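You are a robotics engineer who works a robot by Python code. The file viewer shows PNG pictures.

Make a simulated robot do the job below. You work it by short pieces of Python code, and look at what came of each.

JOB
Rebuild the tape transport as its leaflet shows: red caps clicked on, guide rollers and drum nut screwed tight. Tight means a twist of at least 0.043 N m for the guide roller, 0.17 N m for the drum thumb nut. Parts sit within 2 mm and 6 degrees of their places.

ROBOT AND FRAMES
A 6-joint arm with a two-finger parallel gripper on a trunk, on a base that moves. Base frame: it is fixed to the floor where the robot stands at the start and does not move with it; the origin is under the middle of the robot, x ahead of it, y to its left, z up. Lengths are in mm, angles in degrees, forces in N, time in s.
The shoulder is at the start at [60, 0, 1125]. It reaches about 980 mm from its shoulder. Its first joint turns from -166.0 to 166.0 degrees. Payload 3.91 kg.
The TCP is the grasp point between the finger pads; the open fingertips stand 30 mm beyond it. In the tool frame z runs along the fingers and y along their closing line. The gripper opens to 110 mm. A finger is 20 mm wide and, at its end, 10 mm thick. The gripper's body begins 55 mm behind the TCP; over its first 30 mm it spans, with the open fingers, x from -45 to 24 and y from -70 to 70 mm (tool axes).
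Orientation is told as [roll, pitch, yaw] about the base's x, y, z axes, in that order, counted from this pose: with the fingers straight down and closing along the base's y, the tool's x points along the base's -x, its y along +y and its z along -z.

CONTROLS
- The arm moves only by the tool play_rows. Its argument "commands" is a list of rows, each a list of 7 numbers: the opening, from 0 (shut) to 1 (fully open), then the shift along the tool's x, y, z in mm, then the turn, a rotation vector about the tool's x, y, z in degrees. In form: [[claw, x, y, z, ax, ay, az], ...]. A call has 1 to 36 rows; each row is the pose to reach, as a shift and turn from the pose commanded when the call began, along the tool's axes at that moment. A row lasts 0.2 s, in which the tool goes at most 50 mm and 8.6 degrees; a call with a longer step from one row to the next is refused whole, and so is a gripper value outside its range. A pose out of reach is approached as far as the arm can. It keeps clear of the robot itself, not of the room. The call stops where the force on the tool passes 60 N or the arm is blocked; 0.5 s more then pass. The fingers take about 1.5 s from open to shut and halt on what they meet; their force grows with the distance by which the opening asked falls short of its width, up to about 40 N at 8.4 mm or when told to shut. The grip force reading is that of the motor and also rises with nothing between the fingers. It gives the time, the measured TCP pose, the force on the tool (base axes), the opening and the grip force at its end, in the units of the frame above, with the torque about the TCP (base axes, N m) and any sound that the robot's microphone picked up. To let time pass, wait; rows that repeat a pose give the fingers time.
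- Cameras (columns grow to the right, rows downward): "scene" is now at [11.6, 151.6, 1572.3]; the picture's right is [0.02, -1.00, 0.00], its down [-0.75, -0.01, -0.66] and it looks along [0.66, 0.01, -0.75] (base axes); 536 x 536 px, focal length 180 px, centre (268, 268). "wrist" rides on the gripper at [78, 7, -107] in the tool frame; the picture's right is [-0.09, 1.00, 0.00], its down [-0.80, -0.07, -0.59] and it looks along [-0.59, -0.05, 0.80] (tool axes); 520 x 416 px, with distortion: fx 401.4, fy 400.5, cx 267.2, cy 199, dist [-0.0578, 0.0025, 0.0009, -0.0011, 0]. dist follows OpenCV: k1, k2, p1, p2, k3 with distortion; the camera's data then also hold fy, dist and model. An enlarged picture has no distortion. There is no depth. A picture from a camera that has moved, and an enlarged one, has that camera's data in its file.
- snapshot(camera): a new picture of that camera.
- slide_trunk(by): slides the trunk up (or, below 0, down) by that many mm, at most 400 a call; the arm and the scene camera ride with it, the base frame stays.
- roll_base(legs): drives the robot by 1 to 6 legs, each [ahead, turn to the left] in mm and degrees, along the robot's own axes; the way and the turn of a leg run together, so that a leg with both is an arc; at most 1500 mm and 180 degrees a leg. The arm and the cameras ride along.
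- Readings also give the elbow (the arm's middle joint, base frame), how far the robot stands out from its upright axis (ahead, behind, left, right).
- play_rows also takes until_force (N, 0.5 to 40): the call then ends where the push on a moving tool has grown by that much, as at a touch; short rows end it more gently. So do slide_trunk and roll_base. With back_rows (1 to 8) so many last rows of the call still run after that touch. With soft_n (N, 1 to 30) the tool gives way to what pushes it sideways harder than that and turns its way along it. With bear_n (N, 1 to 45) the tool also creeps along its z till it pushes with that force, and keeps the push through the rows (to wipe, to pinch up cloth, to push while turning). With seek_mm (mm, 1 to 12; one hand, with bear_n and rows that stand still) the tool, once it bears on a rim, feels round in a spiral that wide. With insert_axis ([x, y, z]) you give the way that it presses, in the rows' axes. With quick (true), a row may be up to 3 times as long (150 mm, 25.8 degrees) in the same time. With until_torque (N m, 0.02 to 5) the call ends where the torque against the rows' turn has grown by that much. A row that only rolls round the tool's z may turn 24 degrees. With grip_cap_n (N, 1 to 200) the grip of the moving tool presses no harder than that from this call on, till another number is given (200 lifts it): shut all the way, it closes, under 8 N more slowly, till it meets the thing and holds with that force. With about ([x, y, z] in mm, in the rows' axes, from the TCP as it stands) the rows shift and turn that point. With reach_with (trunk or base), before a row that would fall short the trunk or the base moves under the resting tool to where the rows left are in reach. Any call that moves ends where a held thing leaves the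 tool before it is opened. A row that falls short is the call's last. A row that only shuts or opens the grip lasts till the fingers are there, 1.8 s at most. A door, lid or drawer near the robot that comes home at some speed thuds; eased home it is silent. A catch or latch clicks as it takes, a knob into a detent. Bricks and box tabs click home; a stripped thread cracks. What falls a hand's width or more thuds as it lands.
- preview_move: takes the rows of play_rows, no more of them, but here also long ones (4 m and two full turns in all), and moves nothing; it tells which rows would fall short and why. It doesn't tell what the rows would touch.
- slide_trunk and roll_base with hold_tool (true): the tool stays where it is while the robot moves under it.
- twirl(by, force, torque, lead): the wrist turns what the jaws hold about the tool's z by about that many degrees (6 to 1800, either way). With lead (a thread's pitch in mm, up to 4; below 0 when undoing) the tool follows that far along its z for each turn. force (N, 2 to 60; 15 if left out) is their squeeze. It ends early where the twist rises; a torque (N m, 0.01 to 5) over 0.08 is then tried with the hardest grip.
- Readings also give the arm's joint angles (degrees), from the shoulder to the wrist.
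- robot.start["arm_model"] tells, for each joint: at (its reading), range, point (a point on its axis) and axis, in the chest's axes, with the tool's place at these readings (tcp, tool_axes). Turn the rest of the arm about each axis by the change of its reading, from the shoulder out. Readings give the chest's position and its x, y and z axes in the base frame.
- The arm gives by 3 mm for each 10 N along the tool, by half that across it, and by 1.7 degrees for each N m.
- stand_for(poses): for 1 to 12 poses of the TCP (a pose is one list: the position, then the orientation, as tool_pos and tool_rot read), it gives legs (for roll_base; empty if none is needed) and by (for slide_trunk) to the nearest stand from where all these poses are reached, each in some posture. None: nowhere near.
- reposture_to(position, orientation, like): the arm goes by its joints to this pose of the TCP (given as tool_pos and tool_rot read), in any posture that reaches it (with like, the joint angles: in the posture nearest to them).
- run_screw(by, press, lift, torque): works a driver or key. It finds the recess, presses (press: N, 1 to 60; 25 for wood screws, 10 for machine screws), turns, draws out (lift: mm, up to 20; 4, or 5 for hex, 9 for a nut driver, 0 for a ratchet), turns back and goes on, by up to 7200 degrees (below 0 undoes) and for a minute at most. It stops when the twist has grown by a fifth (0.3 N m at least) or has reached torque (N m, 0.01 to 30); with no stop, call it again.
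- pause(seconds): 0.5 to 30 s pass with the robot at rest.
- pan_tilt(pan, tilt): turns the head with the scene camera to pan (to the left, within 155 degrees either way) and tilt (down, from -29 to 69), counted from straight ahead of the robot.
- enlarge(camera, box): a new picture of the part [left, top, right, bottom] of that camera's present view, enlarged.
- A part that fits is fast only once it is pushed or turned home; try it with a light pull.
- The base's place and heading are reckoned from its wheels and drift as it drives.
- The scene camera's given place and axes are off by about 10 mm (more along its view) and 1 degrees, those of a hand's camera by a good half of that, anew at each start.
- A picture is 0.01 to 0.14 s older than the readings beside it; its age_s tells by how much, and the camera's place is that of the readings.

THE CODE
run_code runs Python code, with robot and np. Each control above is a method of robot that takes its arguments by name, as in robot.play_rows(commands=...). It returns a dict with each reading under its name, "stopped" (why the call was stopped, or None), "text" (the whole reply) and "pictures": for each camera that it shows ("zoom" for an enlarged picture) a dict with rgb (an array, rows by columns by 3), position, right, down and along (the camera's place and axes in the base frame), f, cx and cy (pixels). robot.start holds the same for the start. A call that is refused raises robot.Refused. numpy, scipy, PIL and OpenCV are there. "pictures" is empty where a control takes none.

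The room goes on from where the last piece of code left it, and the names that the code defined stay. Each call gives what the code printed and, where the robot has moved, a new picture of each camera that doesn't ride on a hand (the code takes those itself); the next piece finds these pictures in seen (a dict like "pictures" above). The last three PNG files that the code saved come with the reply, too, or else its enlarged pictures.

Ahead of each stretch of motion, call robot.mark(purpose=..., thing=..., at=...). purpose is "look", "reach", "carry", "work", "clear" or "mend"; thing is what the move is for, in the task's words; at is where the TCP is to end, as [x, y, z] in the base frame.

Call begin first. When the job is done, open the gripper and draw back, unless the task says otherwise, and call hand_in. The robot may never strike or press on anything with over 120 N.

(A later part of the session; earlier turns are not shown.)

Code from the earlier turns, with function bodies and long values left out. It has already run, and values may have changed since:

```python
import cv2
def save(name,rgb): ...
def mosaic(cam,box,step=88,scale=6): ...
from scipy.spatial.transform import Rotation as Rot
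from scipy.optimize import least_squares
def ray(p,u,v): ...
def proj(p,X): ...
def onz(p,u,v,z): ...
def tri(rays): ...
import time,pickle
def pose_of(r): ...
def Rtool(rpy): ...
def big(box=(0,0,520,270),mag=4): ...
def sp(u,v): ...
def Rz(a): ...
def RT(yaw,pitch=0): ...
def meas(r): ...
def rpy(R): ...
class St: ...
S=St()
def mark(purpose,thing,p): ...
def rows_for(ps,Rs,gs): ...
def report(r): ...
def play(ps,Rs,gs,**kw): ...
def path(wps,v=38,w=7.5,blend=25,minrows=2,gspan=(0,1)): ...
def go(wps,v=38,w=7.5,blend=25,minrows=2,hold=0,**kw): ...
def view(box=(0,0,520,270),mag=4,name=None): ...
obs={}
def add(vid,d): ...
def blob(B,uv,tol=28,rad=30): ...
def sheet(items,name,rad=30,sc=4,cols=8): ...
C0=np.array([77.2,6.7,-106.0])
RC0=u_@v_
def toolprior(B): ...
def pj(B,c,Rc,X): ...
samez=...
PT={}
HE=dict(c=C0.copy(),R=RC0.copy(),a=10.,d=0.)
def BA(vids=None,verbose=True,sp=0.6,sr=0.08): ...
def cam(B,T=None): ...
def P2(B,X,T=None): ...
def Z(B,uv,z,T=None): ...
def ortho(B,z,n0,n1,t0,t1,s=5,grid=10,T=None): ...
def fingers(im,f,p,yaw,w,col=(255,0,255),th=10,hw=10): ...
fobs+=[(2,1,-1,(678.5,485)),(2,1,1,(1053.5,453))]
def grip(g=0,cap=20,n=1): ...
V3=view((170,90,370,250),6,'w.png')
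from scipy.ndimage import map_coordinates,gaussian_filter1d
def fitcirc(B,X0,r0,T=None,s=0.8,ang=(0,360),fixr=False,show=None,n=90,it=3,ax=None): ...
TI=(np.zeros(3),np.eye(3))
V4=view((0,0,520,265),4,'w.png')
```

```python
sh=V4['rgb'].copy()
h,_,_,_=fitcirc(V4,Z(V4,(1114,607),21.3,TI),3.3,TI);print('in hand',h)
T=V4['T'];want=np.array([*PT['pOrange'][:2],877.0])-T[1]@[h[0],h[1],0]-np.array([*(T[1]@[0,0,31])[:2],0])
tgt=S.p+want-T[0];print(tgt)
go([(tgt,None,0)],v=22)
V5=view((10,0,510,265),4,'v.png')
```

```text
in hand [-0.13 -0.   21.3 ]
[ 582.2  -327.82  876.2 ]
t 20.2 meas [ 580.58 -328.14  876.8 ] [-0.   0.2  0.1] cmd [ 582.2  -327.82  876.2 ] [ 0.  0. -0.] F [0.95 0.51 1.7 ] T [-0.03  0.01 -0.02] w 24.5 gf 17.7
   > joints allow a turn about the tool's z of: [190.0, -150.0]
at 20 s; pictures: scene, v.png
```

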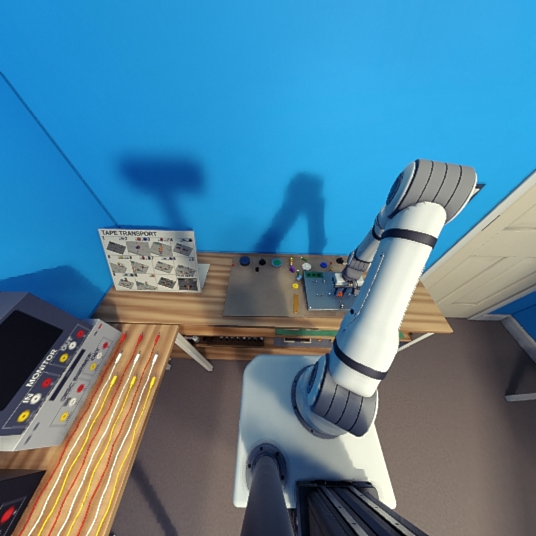

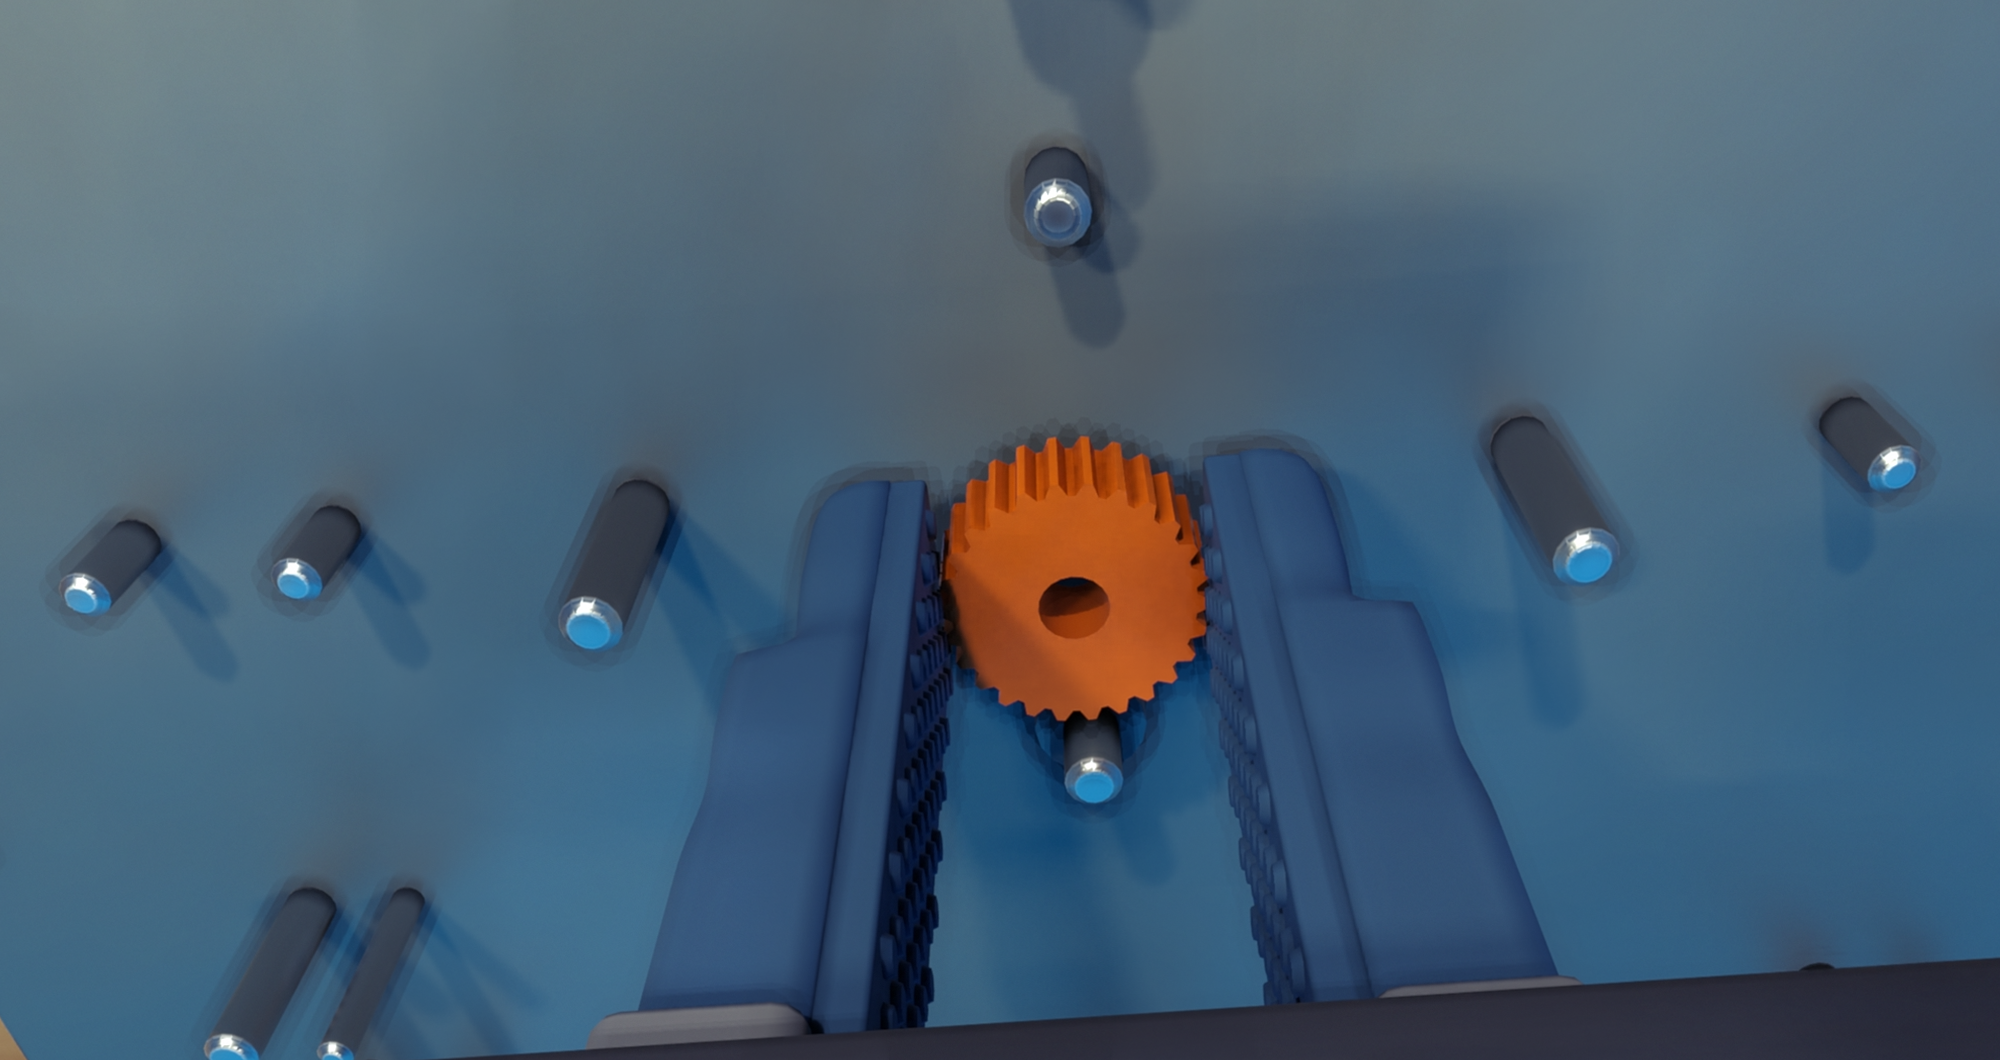

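```python
add(5,dict(pBlue=(1057,215),reelR=(588,630),reelL=(1588,563),bR1=(293,584),bR2=(82,600),bL1=(1896,473.5),postB=(1094,787)))
BA(verbose=False)
PIN={k:dict(xy=PT[k][:2].copy(),top=PT[k][2],r=r_) for k,r_ in dict(pBlue=3,pOrange=3,reelR=3,reelL=3,bR1=2.5,bR2=2.5,bL1=2.5,bL2=2.5,pinch=3,capstan=2,hRb=3,hRs=2,hLb=3,hLs=2,yel=3).items()}
PIN['drumS']=dict(xy=PT['drum'][:2].copy(),top=862,r=4)
DZ=[830.0];gone=set()
def fmask(B,extra=0):
    """pixels covered by the fingers, the held thing and the body"""
    m=np.zeros(B['rgb'].shape[:2],np.uint8);w=B['w']/2
    for sg in(1,-1):
        Q=[[x,sg*y,z] for x in(-11,11) for y,z in[(w-1,31),(w+12,31),(w+21,5),(w+21,-55),(w-1,-55)]]
        cv2.fillConvexPoly(m,cv2.convexHull(np.round(P2(B,np.array(Q,float),TI)).astype(np.int32)),1)
    if extra:
        a=np.linspace(0,6.3,30);Q=np.vstack([np.c_[extra*np.cos(a),extra*np.sin(a),0*a+z] for z in(12,34)])
        cv2.fillConvexPoly(m,cv2.convexHull(np.round(P2(B,Q,TI)).astype(np.int32)),1)
    u=(np.arange(m.shape[1])-B['cx'])/B['f'];v=(np.arange(m.shape[0])-B['cy'])/B['f']
    m[v[:,None]>0.135-0.062*u[None,:]]=1
    m[:6]=1;m[-6:]=1;m[:,:6]=1;m[:,-6:]=1
    return m
def pinedges(B,T,s=1.0,skip=()):
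    c,Rc=cam(B,T);im=B.setdefault('sq',np.sqrt(B['rgb'].astype(np.float32)+4));m=B.setdefault('mask',fmask(B,B.get('held',0)));out=[]
    for k,q in PIN.items():
        if k in skip: continue
        d=c[:2]-q['xy'];a0=np.arctan2(d[1],d[0]);zb=DZ[0]+q.get('zb',0)
        L=[(a0+sg*np.arccos(q['r']/np.linalg.norm(d)),z,0) for sg in(1,-1) for z in np.linspace(zb+1,q['top']-3,8)]+[(a0+np.radians(a),zb,1) for a in np.linspace(-65,65,14)]
        L=np.array(L);dr=np.arange(-s-.2,s+.2,0.02);D=np.c_[np.cos(L[:,0]),np.sin(L[:,0]),0*L[:,0]]
        Q=np.c_[np.tile(q['xy'],(len(L),1)),L[:,1]][:,None]+D[:,None]*(q['r']+dr)[None,:,None]
        uv=P2(B,Q.reshape(-1,3),T);ok=map_coordinates(m,[uv[:,1],uv[:,0]],order=0,cval=1).reshape(len(L),-1).max(1)==0
        if ok.sum()<6: continue
        pr=np.stack([map_coordinates(im[...,ch],[uv[:,1],uv[:,0]],order=1,mode='nearest') for ch in range(3)],1).reshape(len(L),len(dr),3)
        g=gaussian_filter1d(pr@[0.1,.5,.4],5,axis=1,order=1)[:,10:-10];j=g.argmax(1);gm=g.max(1)
        uv=uv.reshape(len(L),-1,2)[np.arange(len(L)),j+10]
        out+=[(k,L[i,2],*uv[i]) for i in range(len(L)) if ok[i] and gm[i]>0.025 and 0<j[i]<g.shape[1]-1]
    return out
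def eres(B,T,E,xy,r,zb):
    c,Rc=cam(B,T);d=np.c_[(E[:,1]-B['cx'])/B['f'],(E[:,2]-B['cy'])/B['f'],np.ones(len(E))]@Rc.T
    q=xy-c[:2];side=np.abs(q[:,0]*d[:,1]-q[:,1]*d[:,0])/np.linalg.norm(d[:,:2],axis=1)-r
    base=np.linalg.norm(c[:2]+d[:,:2]*((zb-c[2])/d[:,2])[:,None]-xy,axis=1)-r
    return np.where(E[:,0]>0,base,side)
def locate(B,T0=None,skip=None,show=None,pts=None):
    pr=toolprior(B);T=T0 or pr;skip=gone if skip is None else skip;B['skip']=set(skip)
    x=np.zeros(6);mk=lambda x:(pr[0]+x[:3],Rot.from_rotvec(x[3:],degrees=True).as_matrix()@pr[1])
    for s in(1.6,0.7,0.4):
        e=pinedges(B,T,s,skip)
        if len(e)<10 and not pts: print('too few edges');B['T']=pr;return pr
        E=np.array([q[1:] for q in e]).reshape(-1,3);xy=np.array([PIN[q[0]]['xy'] for q in e]).reshape(-1,2);r=np.array([PIN[q[0]]['r'] for q in e]);zb=np.array([DZ[0]+PIN[q[0]].get('zb',0) for q in e])
        def f(x):
            a=eres(B,mk(x),E,xy,r,zb)/0.08;a=np.sign(a)*np.sqrt(np.log1p(a*a))*0.5
            o=[a,x[:3]/0.7,x[3:]/0.06]
            if pts: o.append((P2(B,np.array([PT[k] for k in pts]),mk(x))-np.array(list(pts.values()))).ravel()/1.2)
            return np.concatenate(o)
        sol=least_squares(f,x);x=sol.x;T=mk(x)
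    a=eres(B,T,E,xy,r,zb);sd=np.sqrt(np.diag(np.linalg.inv(sol.jac.T@sol.jac)))
    print('locate',B['id'],'n',len(e),'pins',len({q[0] for q in e}),'med',np.median(np.abs(a)).round(3),'inl',(np.abs(a)<.12).mean().round(2),'T-prior',x,'sd',sd[:3],'T',T[0],rpy(T[1]),'T-cmd',T[0]-B['p'])
    B['E']=e;B['T']=T
    if show is not None:
        for q,aa in zip(e,a): cv2.circle(show,(int(round(q[2])),int(round(q[3]))),1,(0,255,0) if abs(aa)<.12 else (255,0,0),-1)
    return T
for i in(3,4,5): S.views[i]['held']=14.5
def EBA(vids,skipfirst=None):
    """joint fit of pin places, radii, deck height, poses and mounting from pin outlines and picked points"""
    for it_,s in enumerate((0.9,0.45)):
        EE={i:pinedges(S.views[i],S.views[i]['T'],s,S.views[i].get('skip',())) for i in vids}
        pn=list(PIN);pi={k:j for j,k in enumerate(pn)}
        names=[k for k in obs if k in PT];idx={k:j for j,k in enumerate(names)};nv=len(vids)
        pri={i:toolprior(S.views[i]) for i in vids}
        per={i:([idx[k] for k in names if i in obs[k]],np.array([obs[k][i] for k in names if i in obs[k]]).reshape(-1,2)) for i in vids}
        EA={i:(np.array([q[1:] for q in EE[i]]).reshape(-1,3),np.array([pi[q[0]] for q in EE[i]],int)) for i in vids}
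        zb=np.array([PIN[k].get('zb',0) for k in pn]);o1=9+6*nv;o2=o1+3*len(pn)
        Xi=np.array([PT[k] for k in names]);Pi=np.array([[*PIN[k]['xy'],PIN[k]['r']] for k in pn])
        def unpack(x):
            HE['c']=C0+x[:3];HE['R']=RC0@Rot.from_rotvec(x[3:6],degrees=True).as_matrix()
            T={i:(pri[i][0]+x[9+6*j:12+6*j],Rot.from_rotvec(x[12+6*j:15+6*j],degrees=True).as_matrix()@pri[i][1]) for j,i in enumerate(vids)}
            return T,x[o1:o2].reshape(-1,3),x[o2:].reshape(-1,3)
        rob=lambda a:np.sign(a)*np.sqrt(np.log1p(a*a))
        def res(x):
            T,Pn,X=unpack(x);o=[]
            for i in vids:
                B=S.views[i];E,j=EA[i]
                if len(E): o.append(0.5*rob(eres(B,T[i],E,Pn[j,:2],Pn[j,2],x[8]+zb[j])/0.08))
                if len(per[i][0]): o.append(2*rob((P2(B,X[per[i][0]],T[i])-per[i][1]).ravel()/2))
            for i,sx,sy,uv in fobs:
                B=S.views[i];o.append((P2(B,[sx*(10+x[6]),sy*(B['w']/2+x[7]),30],TI)[0]-uv)/2.5)
            o+=[x[:3]/6,x[3:6]/1,x[6:8]/2,(x[9:o1].reshape(-1,6)/([.6]*3+[.07]*3)).ravel(),(X-Xi).ravel()/20,(Pn-Pi).ravel()/5]
            for g in samez:
                zz=np.array([X[idx[k],2] for k in g if k in idx])
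                if len(zz)>1:o.append((zz-zz.mean())/0.05)
            for k in pn:
                kk={'drumS':'drum'}.get(k,k)
                if kk in idx:o.append((X[idx[kk],:2]-Pn[pi[k],:2])/0.05)
            return np.concatenate(o)
        x0=np.concatenate([HE['c']-C0,Rot.from_matrix(RC0.T@HE['R']).as_rotvec(degrees=True),[HE['a']-10,HE['d'],DZ[0]]]+[np.r_[S.views[i]['T'][0]-pri[i][0],Rot.from_matrix(S.views[i]['T'][1]@pri[i][1].T).as_rotvec(degrees=True)] for i in vids]+[Pi.ravel(),Xi.ravel()])
        sol=least_squares(res,x0,x_scale='jac',max_nfev=25);x=sol.x;T,Pn,X=unpack(x)
        HE['a']=10+x[6];HE['d']=x[7];DZ[0]=x[8]
        for i in vids:S.views[i]['T']=T[i]
        for k in pn:
            PIN[k]['xy']=Pn[pi[k],:2].copy();PIN[k]['r']=Pn[pi[k],2]
            if k in idx: PIN[k]['top']=X[idx[k],2]
        for k in names:PT[k]=X[idx[k]].copy()
    sd=np.sqrt(np.diag(np.linalg.pinv(sol.jac.T@sol.jac)))
    print('HE',HE['c'],x[3:6],'deck',DZ[0],'sd',sd[:9])
    for i in vids:
        B=S.views[i];E,j=EA[i];print('view',i,len(E),np.median(np.abs(eres(B,T[i],E,Pn[j,:2],Pn[j,2],x[8]+zb[j]))).round(3) if len(E) else '','T-prior',T[i][0]-pri[i][0],'T-cmd',T[i][0]-B['p'],Rot.from_matrix(T[i][1]@B['R'].T).as_rotvec(degrees=True))
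t0=time.time();EBA([0,1,2,3,4,5]);print(time.time()-t0)
for k,q in PIN.items(): print(k,q['xy'],round(q['top']-DZ[0],2),round(q['r'],2))
sh=V5['rgb'].copy();locate(V5,show=sh)
```

```text
HE [  76.05    2.38 -107.86] [-0.63  0.06 -0.04] a,d 9.616954202188218 0.6677922393725324 sd [0.53 0.35 0.76 0.13 0.11 0.11 0.13 0.25] fing [-0.4  0.1  0.8  0.7  0.7 -2.   0.2 -1.1 -0.3  0.4 -1.2  1.5]
view 0 rms 0.46 T-prior [-0.05 -0.24  0.28 -0.01 -0.05 -0.02] T-cmd [-0.3  -0.35  0.25] [-0.09  0.08  0.06] []
view 1 rms 0.52 T-prior [-0.    0.98 -0.3   0.03  0.03  0.03] T-cmd [-0.99 -0.02  0.36] [-0.1   0.1   0.11] []
view 2 rms 0.51 T-prior [-0.35  1.41  0.21 -0.    0.   -0.01] T-cmd [ 0.32  0.48 -0.12] [-0.02  0.05  0.1 ] []
view 3 rms 0.41 T-prior [ 0.17 -0.34 -0.69  0.    0.01  0.02] T-cmd [ 0.68 -0.25 -0.57] [0.04 0.11 0.18] []
view 4 rms 0.44 T-prior [-0.46 -0.53  0.64 -0.01 -0.01 -0.04] T-cmd [-0.5   0.06  1.04] [-0.11  0.23  0.02] []
view 5 rms 0.28 T-prior [ 0.84 -0.46 -0.17 -0.01  0.01 -0.  ] T-cmd [-0.73 -0.76  0.6 ] [-0.04  0.29  0.11] []
HE [  76.19    2.25 -107.72] [-0.69  0.09  0.03] deck 830.4653914395702 sd [0.42 0.24 0.67 0.07 0.08 0.09 0.12 0.23 0.91]
view 0 385 0.036 T-prior [-0.31 -0.33  0.08] T-cmd [-0.56 -0.44  0.05] [-0.08  0.07  0.03]
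view 1 169 0.025 T-prior [ 0.01  0.7  -0.31] T-cmd [-0.98 -0.3   0.35] [-0.07  0.13  0.11]
view 2 0  T-prior [-0.25  1.18  0.18] T-cmd [ 0.42  0.26 -0.16] [-0.02  0.04  0.1 ]
view 3 0  T-prior [ 0.26 -0.47 -0.64] T-cmd [ 0.76 -0.37 -0.52] [0.04 0.11 0.18]
view 4 353 0.028 T-prior [-0.54 -0.63  0.68] T-cmd [-0.58 -0.04  1.08] [-0.08  0.25  0.03]
view 5 205 0.035 T-prior [ 0.79 -0.43  0.02] T-cmd [-0.78 -0.72  0.78] [-0.1   0.26  0.12]
16.834059953689575
pBlue [ 550.11 -327.5 ] 10.63 3.0
pOrange [ 581.69 -327.86] 10.64 3.03
reelR [ 579.58 -373.86] 25.62 2.96
reelL [ 580.62 -281.8 ] 25.62 2.96
bR1 [ 579.22 -406.89] 12.41 2.49
bR2 [ 578.97 -428.88] 12.42 2.48
bL1 [ 581.   -248.81] 12.39 2.53
bL2 [ 581.2  -226.81] 12.39 2.48
pinch [ 630.99 -428.45] 26.64 2.93
capstan [ 631.11 -415.96] 27.42 1.95
hRb [ 662.03 -430.87] 11.34 2.99
hRs [ 662.15 -416.83] 11.35 1.97
hLb [ 661.16 -235.7 ] 11.34 2.96
hLs [ 661.26 -221.72] 11.34 1.98
yel [ 708.86 -411.1 ] 16.23 2.95
drumS [ 678.21 -328.9 ] 31.53 3.98
locate 5 n 204 pins 8 med 0.04 inl 0.92 T-prior [ 0.8  -0.47  0.05 -0.04 -0.    0.02] sd [0.04 0.05 0.05] T [ 581.42 -328.59  877.02] [-0.08  0.28  0.14] T-cmd [-0.77 -0.77  0.82]
at 20 s; pictures: none, as the robot has not moved
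```

```python
def shift_to(B,h,xy,zt):
    """commanded xy that puts the point h (tool x,y) at tool depth zt over xy"""
    p,R=B['T'];q=p+R@[h[0],h[1],zt];return np.array(xy)-q[:2]
def lower(d,dz1,dz2,F=5,step=3.0,**kw):
    a=S.p+[d[0],d[1],-dz1];n=max(1,int(np.ceil((dz2-dz1)/step)))
    ps=[a]+[a-[0,0,(dz2-dz1)*(i+1)/n] for i in range(n)]
    return play(ps,[S.R]*len(ps),[S.g]*len(ps),until_force=F,**kw)
d=shift_to(V5,h,PIN['pOrange']['xy'],31.3);print(d)
lower(d,1.5,17.5,F=5)
V6=view((10,0,510,265),4);V6['held']=14.5;locate(V6)
print(fitcirc(V6,Z(V6,(1074,607),21.3,TI),3.3,TI))
save('v.png',V6['rgb'][300:900,700:1500])
```

```text
[0.29 0.77]
t 21.4 meas [ 581.33 -326.73  873.5 ] [-0.1  0.2  0.1] cmd [ 581.33 -326.73  873.5 ] [-0.1  0.2  0.1] F [-1.12  0.03  1.2 ] T [ 0.01 -0.    0.  ] w 24.5 gf 18.1
   > joints allow a turn about the tool's z of: [190.0, -150.0]
   > stopped in row 3: the force on the tool changed by as much as was asked; the commanded pose now lies on the row's line, as far along as the tool got
locate 6 n 202 pins 8 med 0.023 inl 0.92 T-prior [ 0.34 -0.72  0.51 -0.02 -0.01  0.  ] sd [0.04 0.05 0.05] T [ 581.23 -327.48  874.35] [-0.12  0.32  0.11] T-cmd [-0.1  -0.75  0.85]
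(array([-0.14, -0.03, 21.3 ]), np.float64(3.2825626750420143), 0.019197152291643205, 1.0)
at 21 s; pictures: scene, v.png
```

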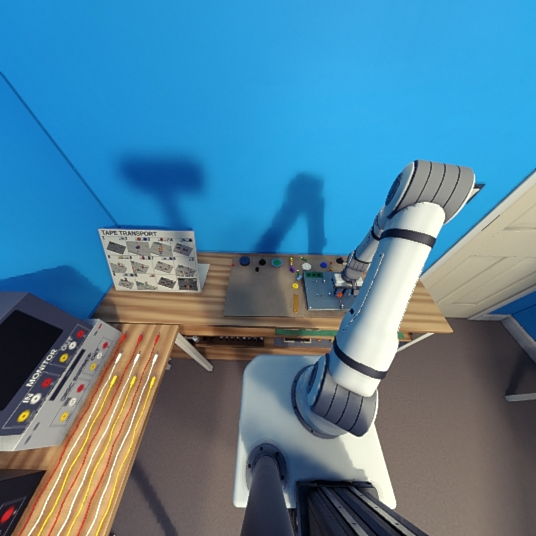

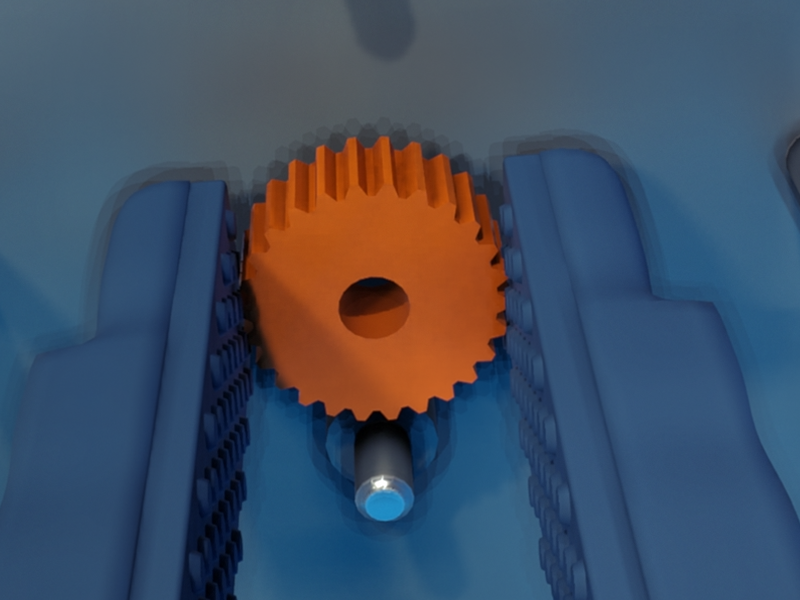

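```python
def zat(B,uv,xy,T):
    c,Rc=cam(B,T);d=Rc@[(uv[0]-B['cx'])/B['f'],(uv[1]-B['cy'])/B['f'],1];s=((np.array(xy)-c[:2])@d[:2])/(d[:2]@d[:2]);return c+d*s
top=Z(V3,(678,188),21.3,TI);print(top,np.hypot(*top[:2]),zat(V3,(674,115),top[:2],TI))
print(zat(V4,(1114.5,380.5),PIN['pOrange']['xy'],V4['T']),zat(V5,(1057,215),PIN['pBlue']['xy'],V5['T']),zat(V4,(1097.5,116),PIN['pBlue']['xy'],V4['T']))
Vz=view((225,130,325,210),6);save('v.png',cv2.resize(Vz['rgb'],None,fx=2,fy=2,interpolation=cv2.INTER_CUBIC))
print(S.r['text'])
```

```text
[12.14  2.47 21.3 ] 12.389132300037677 [12.14  2.56 31.31]
[ 581.69 -327.83  841.53] [ 550.11 -327.58  841.02] [ 550.11 -327.49  841.24]
clock: 21.4
tool_pos: [666.7, -14.4, 873.5]
tool_rot: [-0.1, 0.2, 28.2]
wrist_force: [-1.0, -0.5, 1.2]
wrist_torque: [0.01, 0.0, 0.0]
gripper_width: 24.5
gripper_force: 18.1
joint angles: [24.4, 38.9, 0.0, 120.8, -0.4, 20.5, -24.0]
elbow: [505.6, -24.1, 1413.3]
joints allow a turn about the tool's z of: [190.0, -150.0]
trunk travel left (down, up): [-550.0, 60.0]
robot x, y, heading: [170.5, -71.3, 28.1]
stands out: [521.0, 260.0, 263.0, 263.0]
chest position: [171.1, -72.3, 1124.8]
chest axes: [[0.8817, 0.4719, 0.0], [-0.4719, 0.8817, 0.0], [0.0, 0.0, 1.0]]
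head pan, tilt: [1.0, 48.8]
stops so far: 1
stopped in row 3: the force on the tool changed by as much as was asked; the commanded pose now lies on the row's line, as far along as the tool got
at 21 s; pictures: v.png
```

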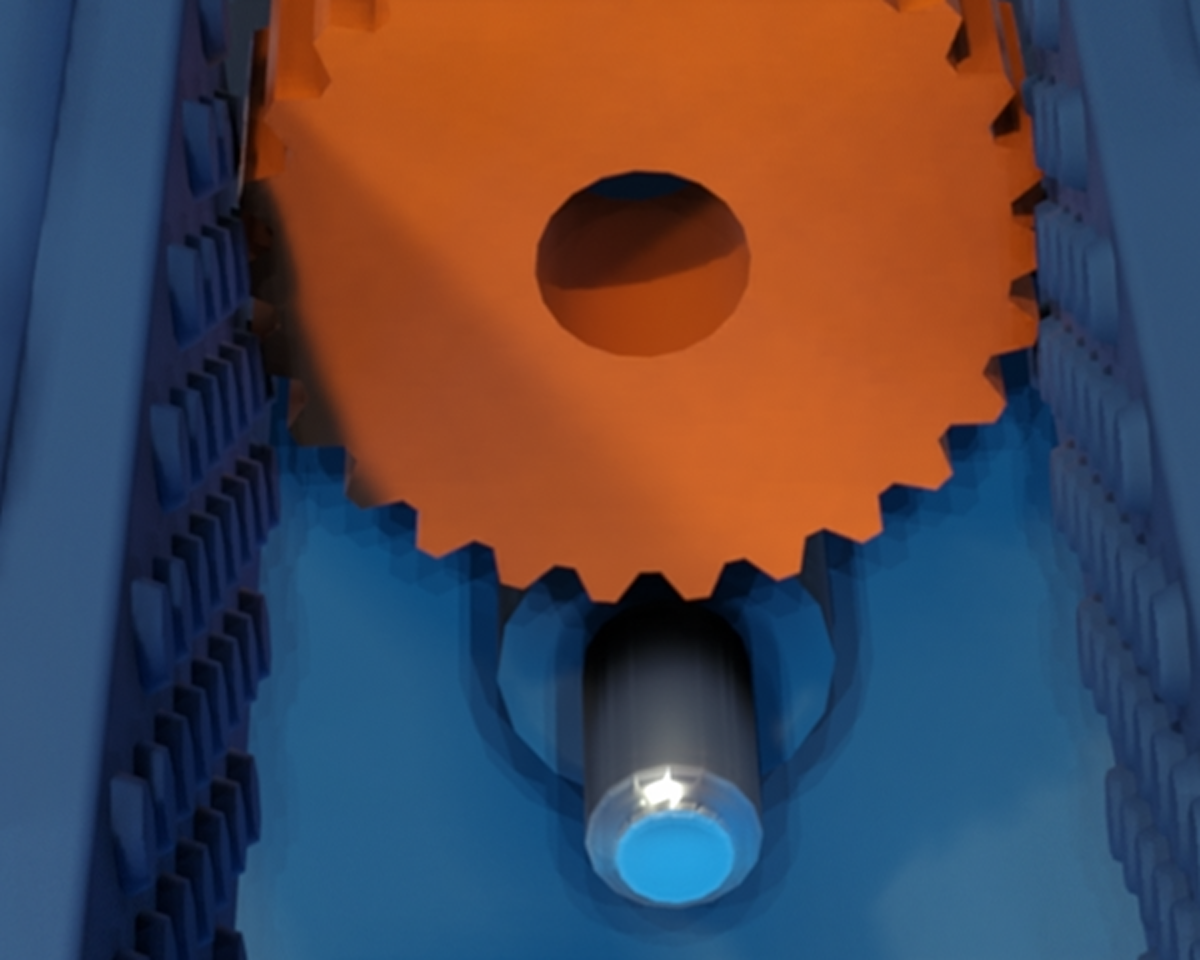

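```python
def play(ps,Rs,gs,**kw):
    r=robot.play_rows(commands=rows_for(ps,Rs,gs),**kw)
    S.r=r;S.g=gs[-1];mp,mR=meas(r);txt=r['text']
    if 'commanded pose is now the measured' in txt: S.p,S.R=mp,mR
    elif r['stopped'] or 'bear_n' in kw:
        import re
        m=re.search(r'stopped in row (\d+)',txt);i=int(m.group(1))-1 if m else -1
        S.p,S.R=np.array([ps[i][0],ps[i][1],mp[2]]),Rs[i]
        if 'seek_mm' in kw or 'soft_n' in kw: S.p=mp
    elif 'soft_n' in kw: S.p,S.R=mp,Rs[-1]
    else: S.p,S.R=np.array(ps[-1],float),Rs[-1]
    S.log.append((S.p.copy(),S.R.copy(),r))
    report(r);return r
S.p=np.array([582.49,-327.05,873.5]);S.R=RT(0)
d=shift_to(V6,h,PIN['pOrange']['xy'],31.3);print(d)
a=S.p+[d[0],d[1],0]
play([a]*5,[S.R]*5,[0]*5,bear_n=9)
V7=view((10,0,510,265),4);V7['held']=14.5;locate(V7)
print(fitcirc(V7,Z(V7,(1074,607),21.3,TI),3.3,TI))
save('v.png',V7['rgb'][300:900,700:1500])
```

```text
[ 0.5  -0.32]
t 22.7 meas [ 581.21 -328.02  868.8 ] [-0.1  0.2  0.1] cmd [ 582.99 -327.37  868.8 ] [0. 0. 0.] F [-1.42 -1.17  0.1 ] T [0.   0.09 0.  ] w 24.4 gf 18.2
   > mean force: [-2.29, -1.88, 5.05]
   > joints allow a turn about the tool's z of: [190.0, -150.0]
locate 8 n 194 pins 8 med 0.039 inl 0.91 T-prior [-0.25  0.16  1.25  0.03  0.07 -0.04] sd [0.04 0.05 0.05] T [ 581.18 -327.66  870.28] [-0.05  0.33  0.1 ] T-cmd [-1.81 -0.29  1.48]
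(array([-0.38, -0.07, 21.3 ]), np.float64(3.2328709025925733), 0.03971331713325754, 1.0)
at 23 s; pictures: scene, v.png
```

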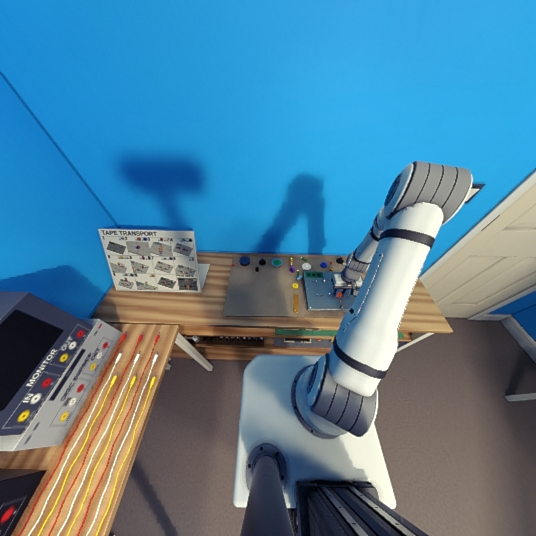

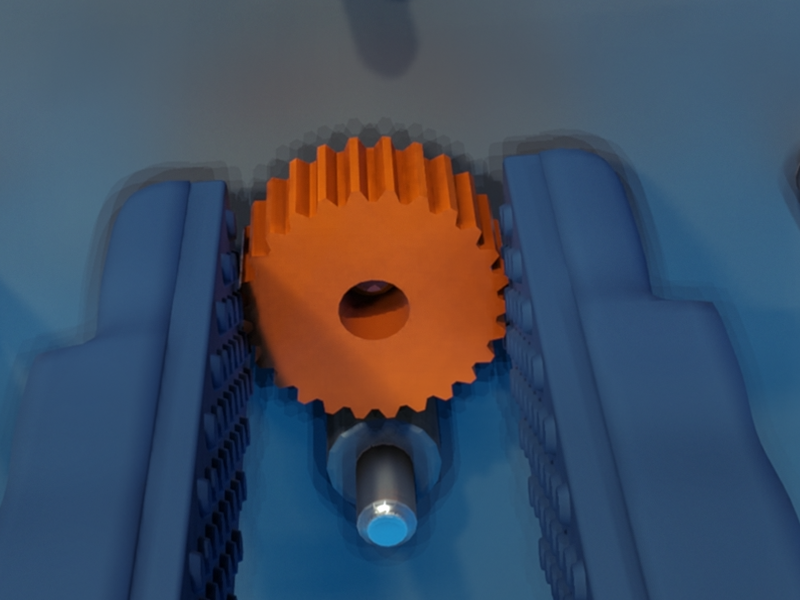

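```python
a=S.p+[-0.8,-0.35,0]
play([a]*7,[S.R]*7,[0]*7,bear_n=9)
V8=view((10,0,510,265),4);V8['held']=14.5;locate(V8)
print(fitcirc(V8,Z(V8,(1074,607),21.3,TI),3.3,TI))
save('v.png',V8['rgb'][300:900,700:1500])
```

```text
t 24.3 meas [ 580.66 -326.71  862.1 ] [ 0.  -0.1  0. ] cmd [ 582.19 -327.72  862.1 ] [0. 0. 0.] F [-1.34  0.26  8.6 ] T [0.04 0.05 0.03] w 24.4 gf 17.7
   > mean force: [-2.64, -0.94, 4.27]
   > joints allow a turn about the tool's z of: [190.0, -150.0]
locate 9 n 188 pins 8 med 0.038 inl 0.92 T-prior [ 0.44 -0.46  0.79 -0.05 -0.02  0.06] sd [0.03 0.04 0.05] T [ 580.92 -327.78  863.2 ] [-0.03 -0.03  0.11] T-cmd [-1.28 -0.06  1.1 ]
(array([ 0.05, -0.07, 21.3 ]), np.float64(3.0040306906497234), 0.02074921340440783, 0.7555555555555555)
at 24 s; pictures: scene, v.png
```

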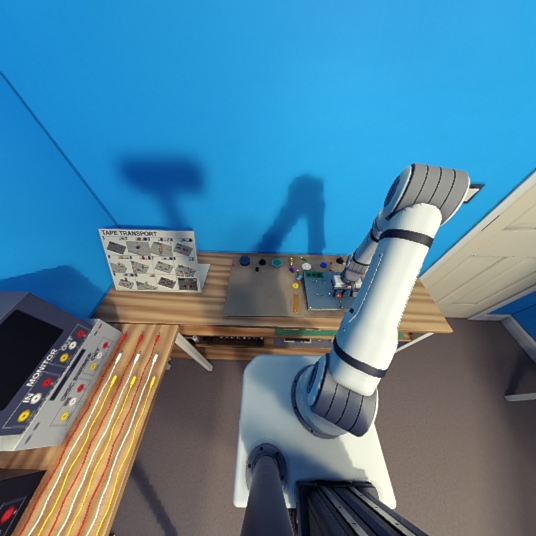

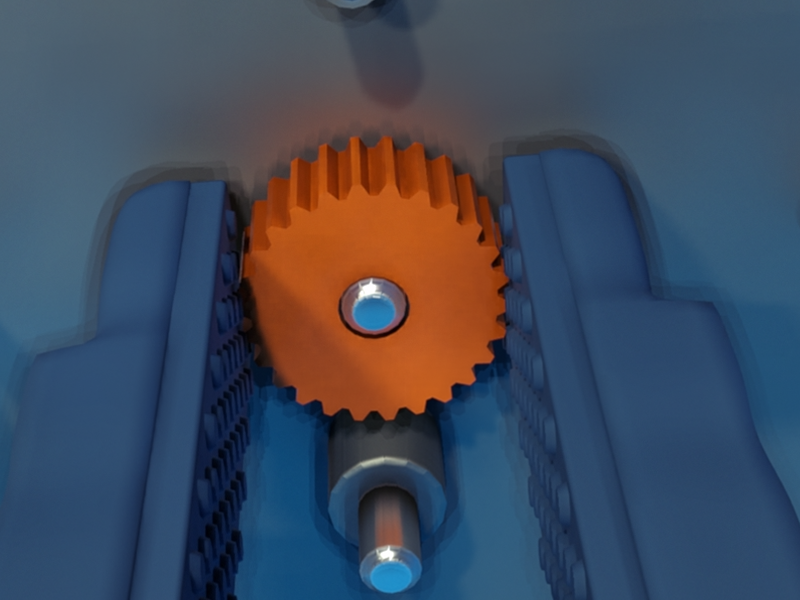

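```python
MAT=808.5;gone.add('pOrange')
def clear(thing,g,up,ease=2.0,g2=None,side=(0,0),cap=20):
    """ease the push, open, rise"""
    p0=S.p+[0,0,ease];mark('clear',thing,p0+[side[0],side[1],up])
    ps=[p0,p0];Rs=[S.R]*2;gs=[S.g,g]
    if ease==0: ps,Rs,gs=ps[1:],Rs[1:],gs[1:]
    sv=(S.p,S.g);S.p,S.g=p0,g
    a,b,c=path([(p0+[side[0],side[1],up],None,g2)],v=26);S.p,S.g=sv
    r=play(ps+a,Rs+b,gs+c);S.p[2]=meas(r)[0][2];return r
clear('orange gear',33,45)
mark('reach','blue gear',[790.9,-303,841.5])
go([([640,-318,935],RT(0),44),([745,-305,935],None,44),([790.9,-303,895],None,44)],hold=1)
V=view((60,0,460,265),4,'v.png');Vh=V
```

```text
t 26.2 meas [ 581.15 -328.56  905.5 ] [ 0.  -0.1  0. ] cmd [ 582.19 -327.72  909.1 ] [0. 0. 0.] F [-0.52  0.51 -0.6 ] T [ 0.02 -0.01 -0.02] w 32.4 gf 0.1
   > joints allow a turn about the tool's z of: [190.0, -150.0]
t 28.6 meas [ 790.73 -302.27  895.7 ] [ 0.  -0.1  0. ] cmd [ 790.9 -303.   895. ] [0. 0. 0.] F [-0.39  0.55  0.2 ] T [-0.01 -0.04  0.  ] w 43.8 gf 0.0
   > joints allow a turn about the tool's z of: [180.0, -150.0]
at 29 s; pictures: scene, v.png
```

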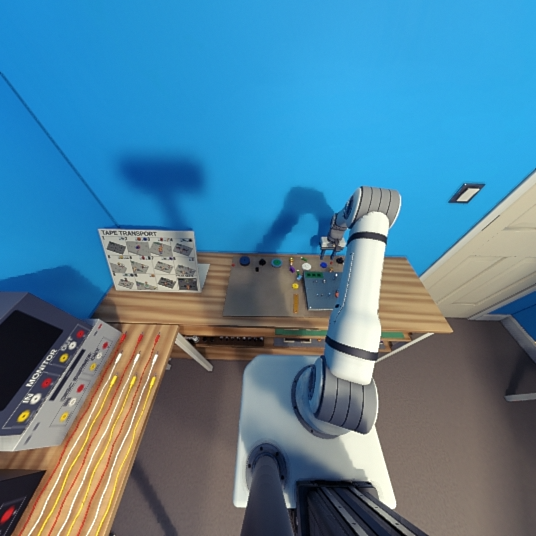

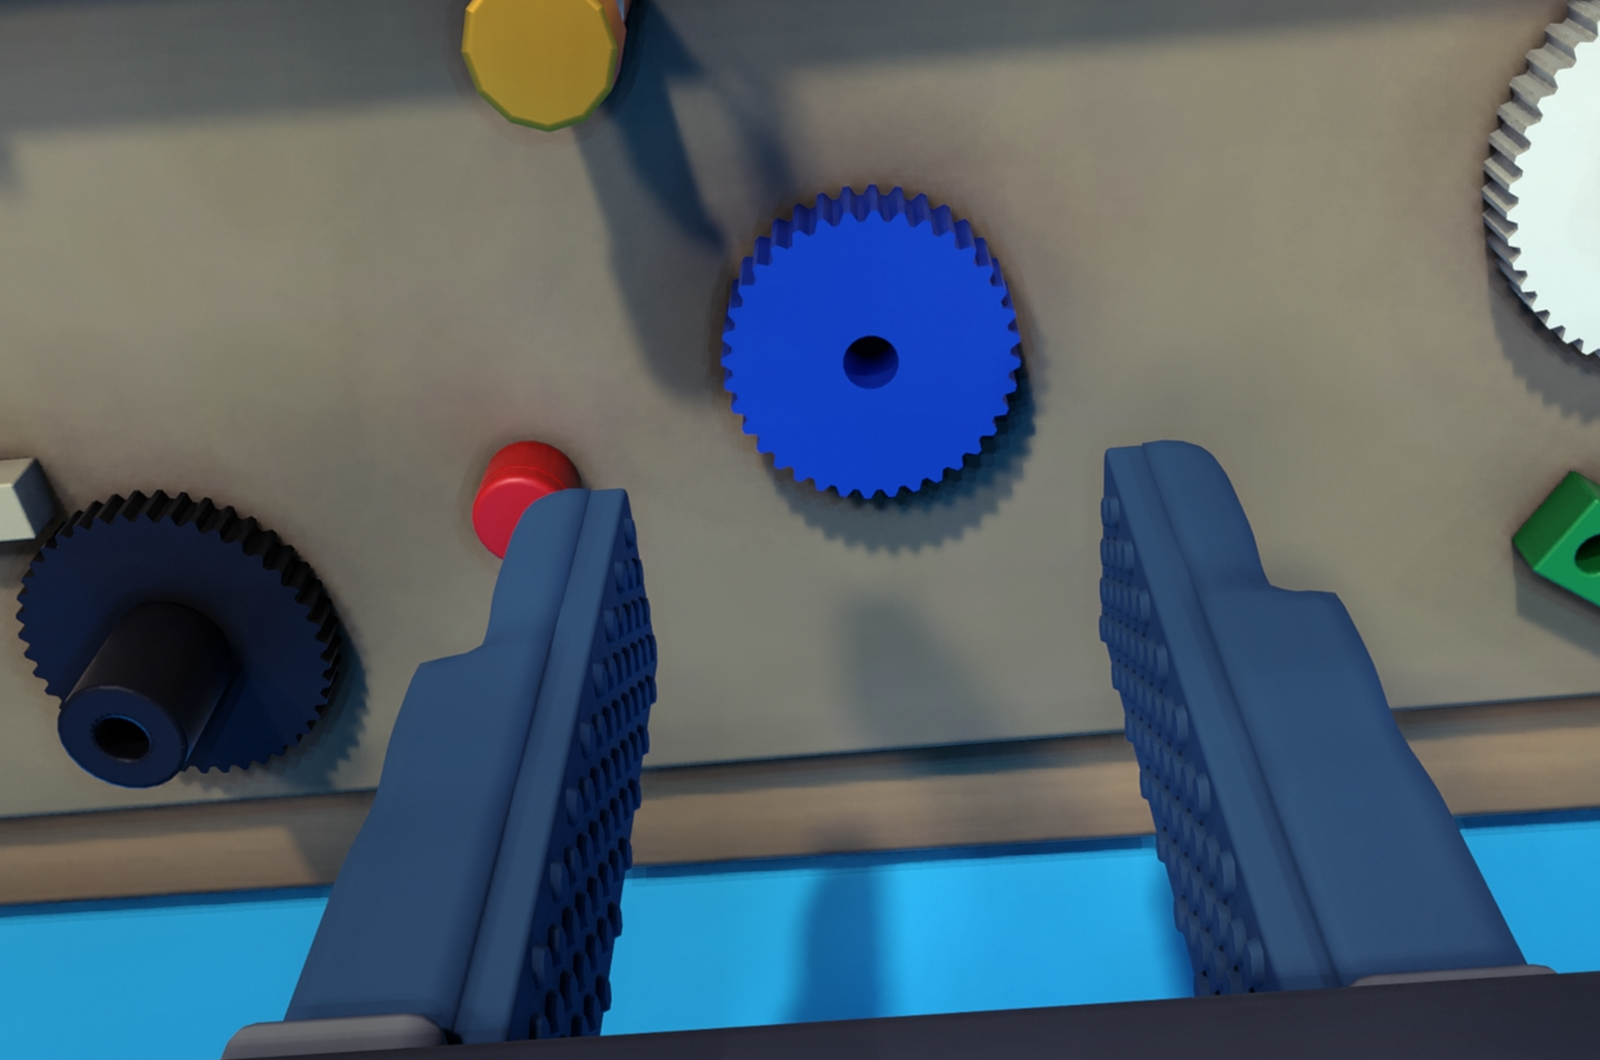

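```python
def height(B,uvtop,uvbot):
    """height of a vertical edge standing on the mat"""
    b=Z(B,uvbot,MAT);return zat(B,uvtop,b[:2],B.get('T'))[2]-MAT
print('h',height(V,(873,210),(872,185)))
X,rr,e,q=fitcirc(V,Z(V,(871,361),MAT+10),3.3);print(X,rr,e,q,toolprior(V)[0]-S.p)
add(V['id'],dict(o_blue=P2(V,X)[0],o_guide2=(539,47),o_reelR=(122,738)))
def pickat(X,ztcp,g,cap=20,V=None):
    T=(V or Vh).get('T') or toolprior(V or Vh)
    tgt=S.p+(np.array([X[0],X[1],ztcp])-T[0])
    go([(tgt,None,g)],v=22);return grip(0,cap)
pickat(X,841,43)
V=view((150,80,390,250),5,'v.png');Vg=V
def inhand(V,uv,r,ztop,**kw):
    zt=toolprior(V)[0][2]-ztop
    o=fitcirc(V,Z(V,uv,zt,TI),r,TI,**kw);print('in hand',o);return o[0]
ctr=lambda V,zt:P2(V,[0,0,zt],TI)[0]
h=inhand(V,ctr(V,22.5),3.3,MAT+10,s=1.5)
```

```text
h 9.31859226110123
[ 790.1  -301.32  818.5 ] 3.2904901156681707 0.009999013656047273 1.0 [0.12 0.76 0.18]
t 30.0 meas [ 790.27 -304.41  841.6 ] [ 0.  -0.1  0. ] cmd [ 789.98 -302.08  840.82] [0. 0. 0.] F [-0.16 -0.94  0.1 ] T [ 0.05  0.02 -0.03] w 43.8 gf 0.2
   > joints allow a turn about the tool's z of: [180.0, -150.0]
t 30.9 meas [ 790.72 -304.42  842.1 ] [ 0.  -0.1  0. ] cmd [ 789.98 -302.08  840.82] [0. 0. 0.] F [-0.15  0.99  0.6 ] T [-0.03  0.01 -0.02] w 34.5 gf 17.6
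   > mean force: [0.05, -0.02, -0.11]
   > joints allow a turn about the tool's z of: [180.0, -150.0]
in hand (array([-0.38, -0.1 , 23.14]), np.float64(3.3513328239270797), 0.010539724049560606, 1.0)
at 31 s; pictures: scene, v.png
```

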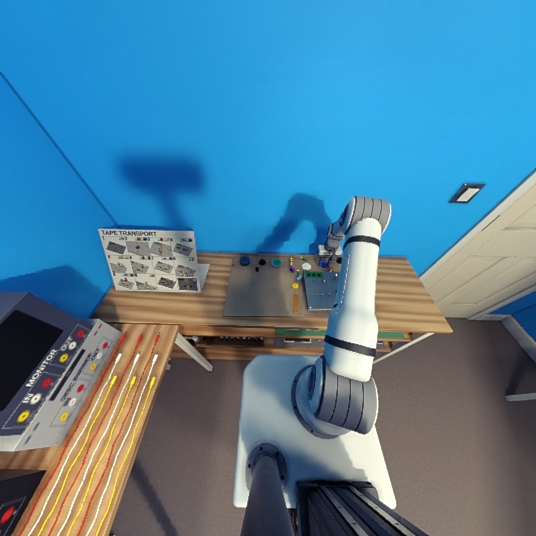

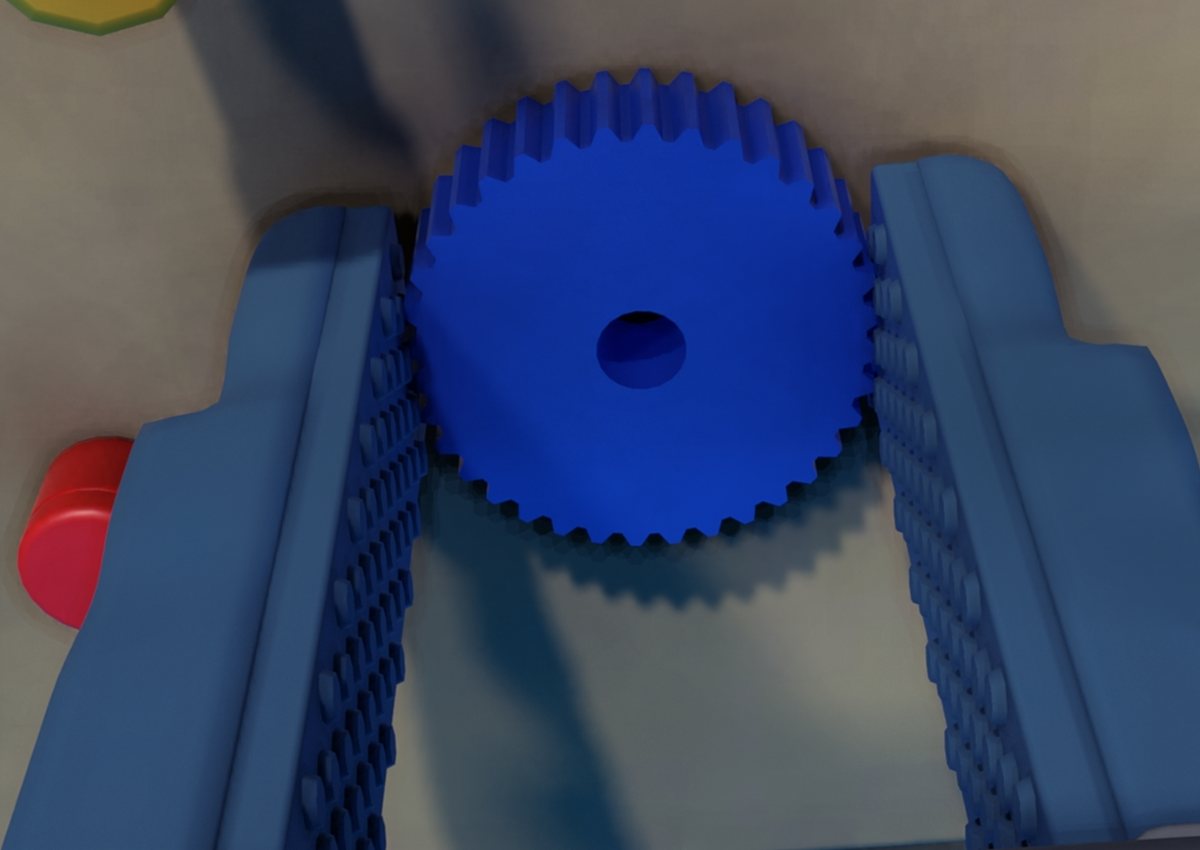

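```python
def along_ray(h,zt):
    c=HE['c'];return c+(np.array(h)-c)*(zt-c[2])/(h[2]-c[2])
h=along_ray(h,22.6);print(h)
xy=PIN['pBlue']['xy']
mark('carry','blue gear',[*xy,863])
go([([788,-302,900],None,0),([730,-305,932],None,0),([570,-325,925],None,0),([xy[0]+.9,xy[1]+.2,905],None,0),([xy[0]+.9,xy[1]+.2,878],None,0)],hold=1)
V=view((10,0,510,265),4);V['held']=19.5;sh=V['rgb'].copy();locate(V,show=sh);save('v.png',sh)
print(fitcirc(V,h,3.33,TI),shift_to(V,h,xy,32.6))
```

```text
[-0.06 -0.09 22.6 ]
t 33.6 meas [ 549.4  -326.23  878.1 ] [ 0.  -0.1  0. ] cmd [ 551.01 -327.3   878.  ] [0. 0. 0.] F [-0.57  0.42  0.  ] T [-0.   -0.01  0.02] w 34.5 gf 18.0
   > joints allow a turn about the tool's z of: [200.0, -140.0]
locate 12 n 105 pins 4 med 0.04 inl 0.9 T-prior [ 0.21 -0.43  0.85  0.   -0.    0.  ] sd [0.06 0.1  0.06] T [ 549.75 -326.84  879.03] [-0.05 -0.04  0.1 ] T-cmd [-1.26  0.46  1.03]
(array([-0.05, -0.09, 22.6 ]), np.float64(3.3248813053215085), 0.010002147576038345, 1.0) [ 0.27 -0.55]
at 34 s; pictures: scene, v.png
```

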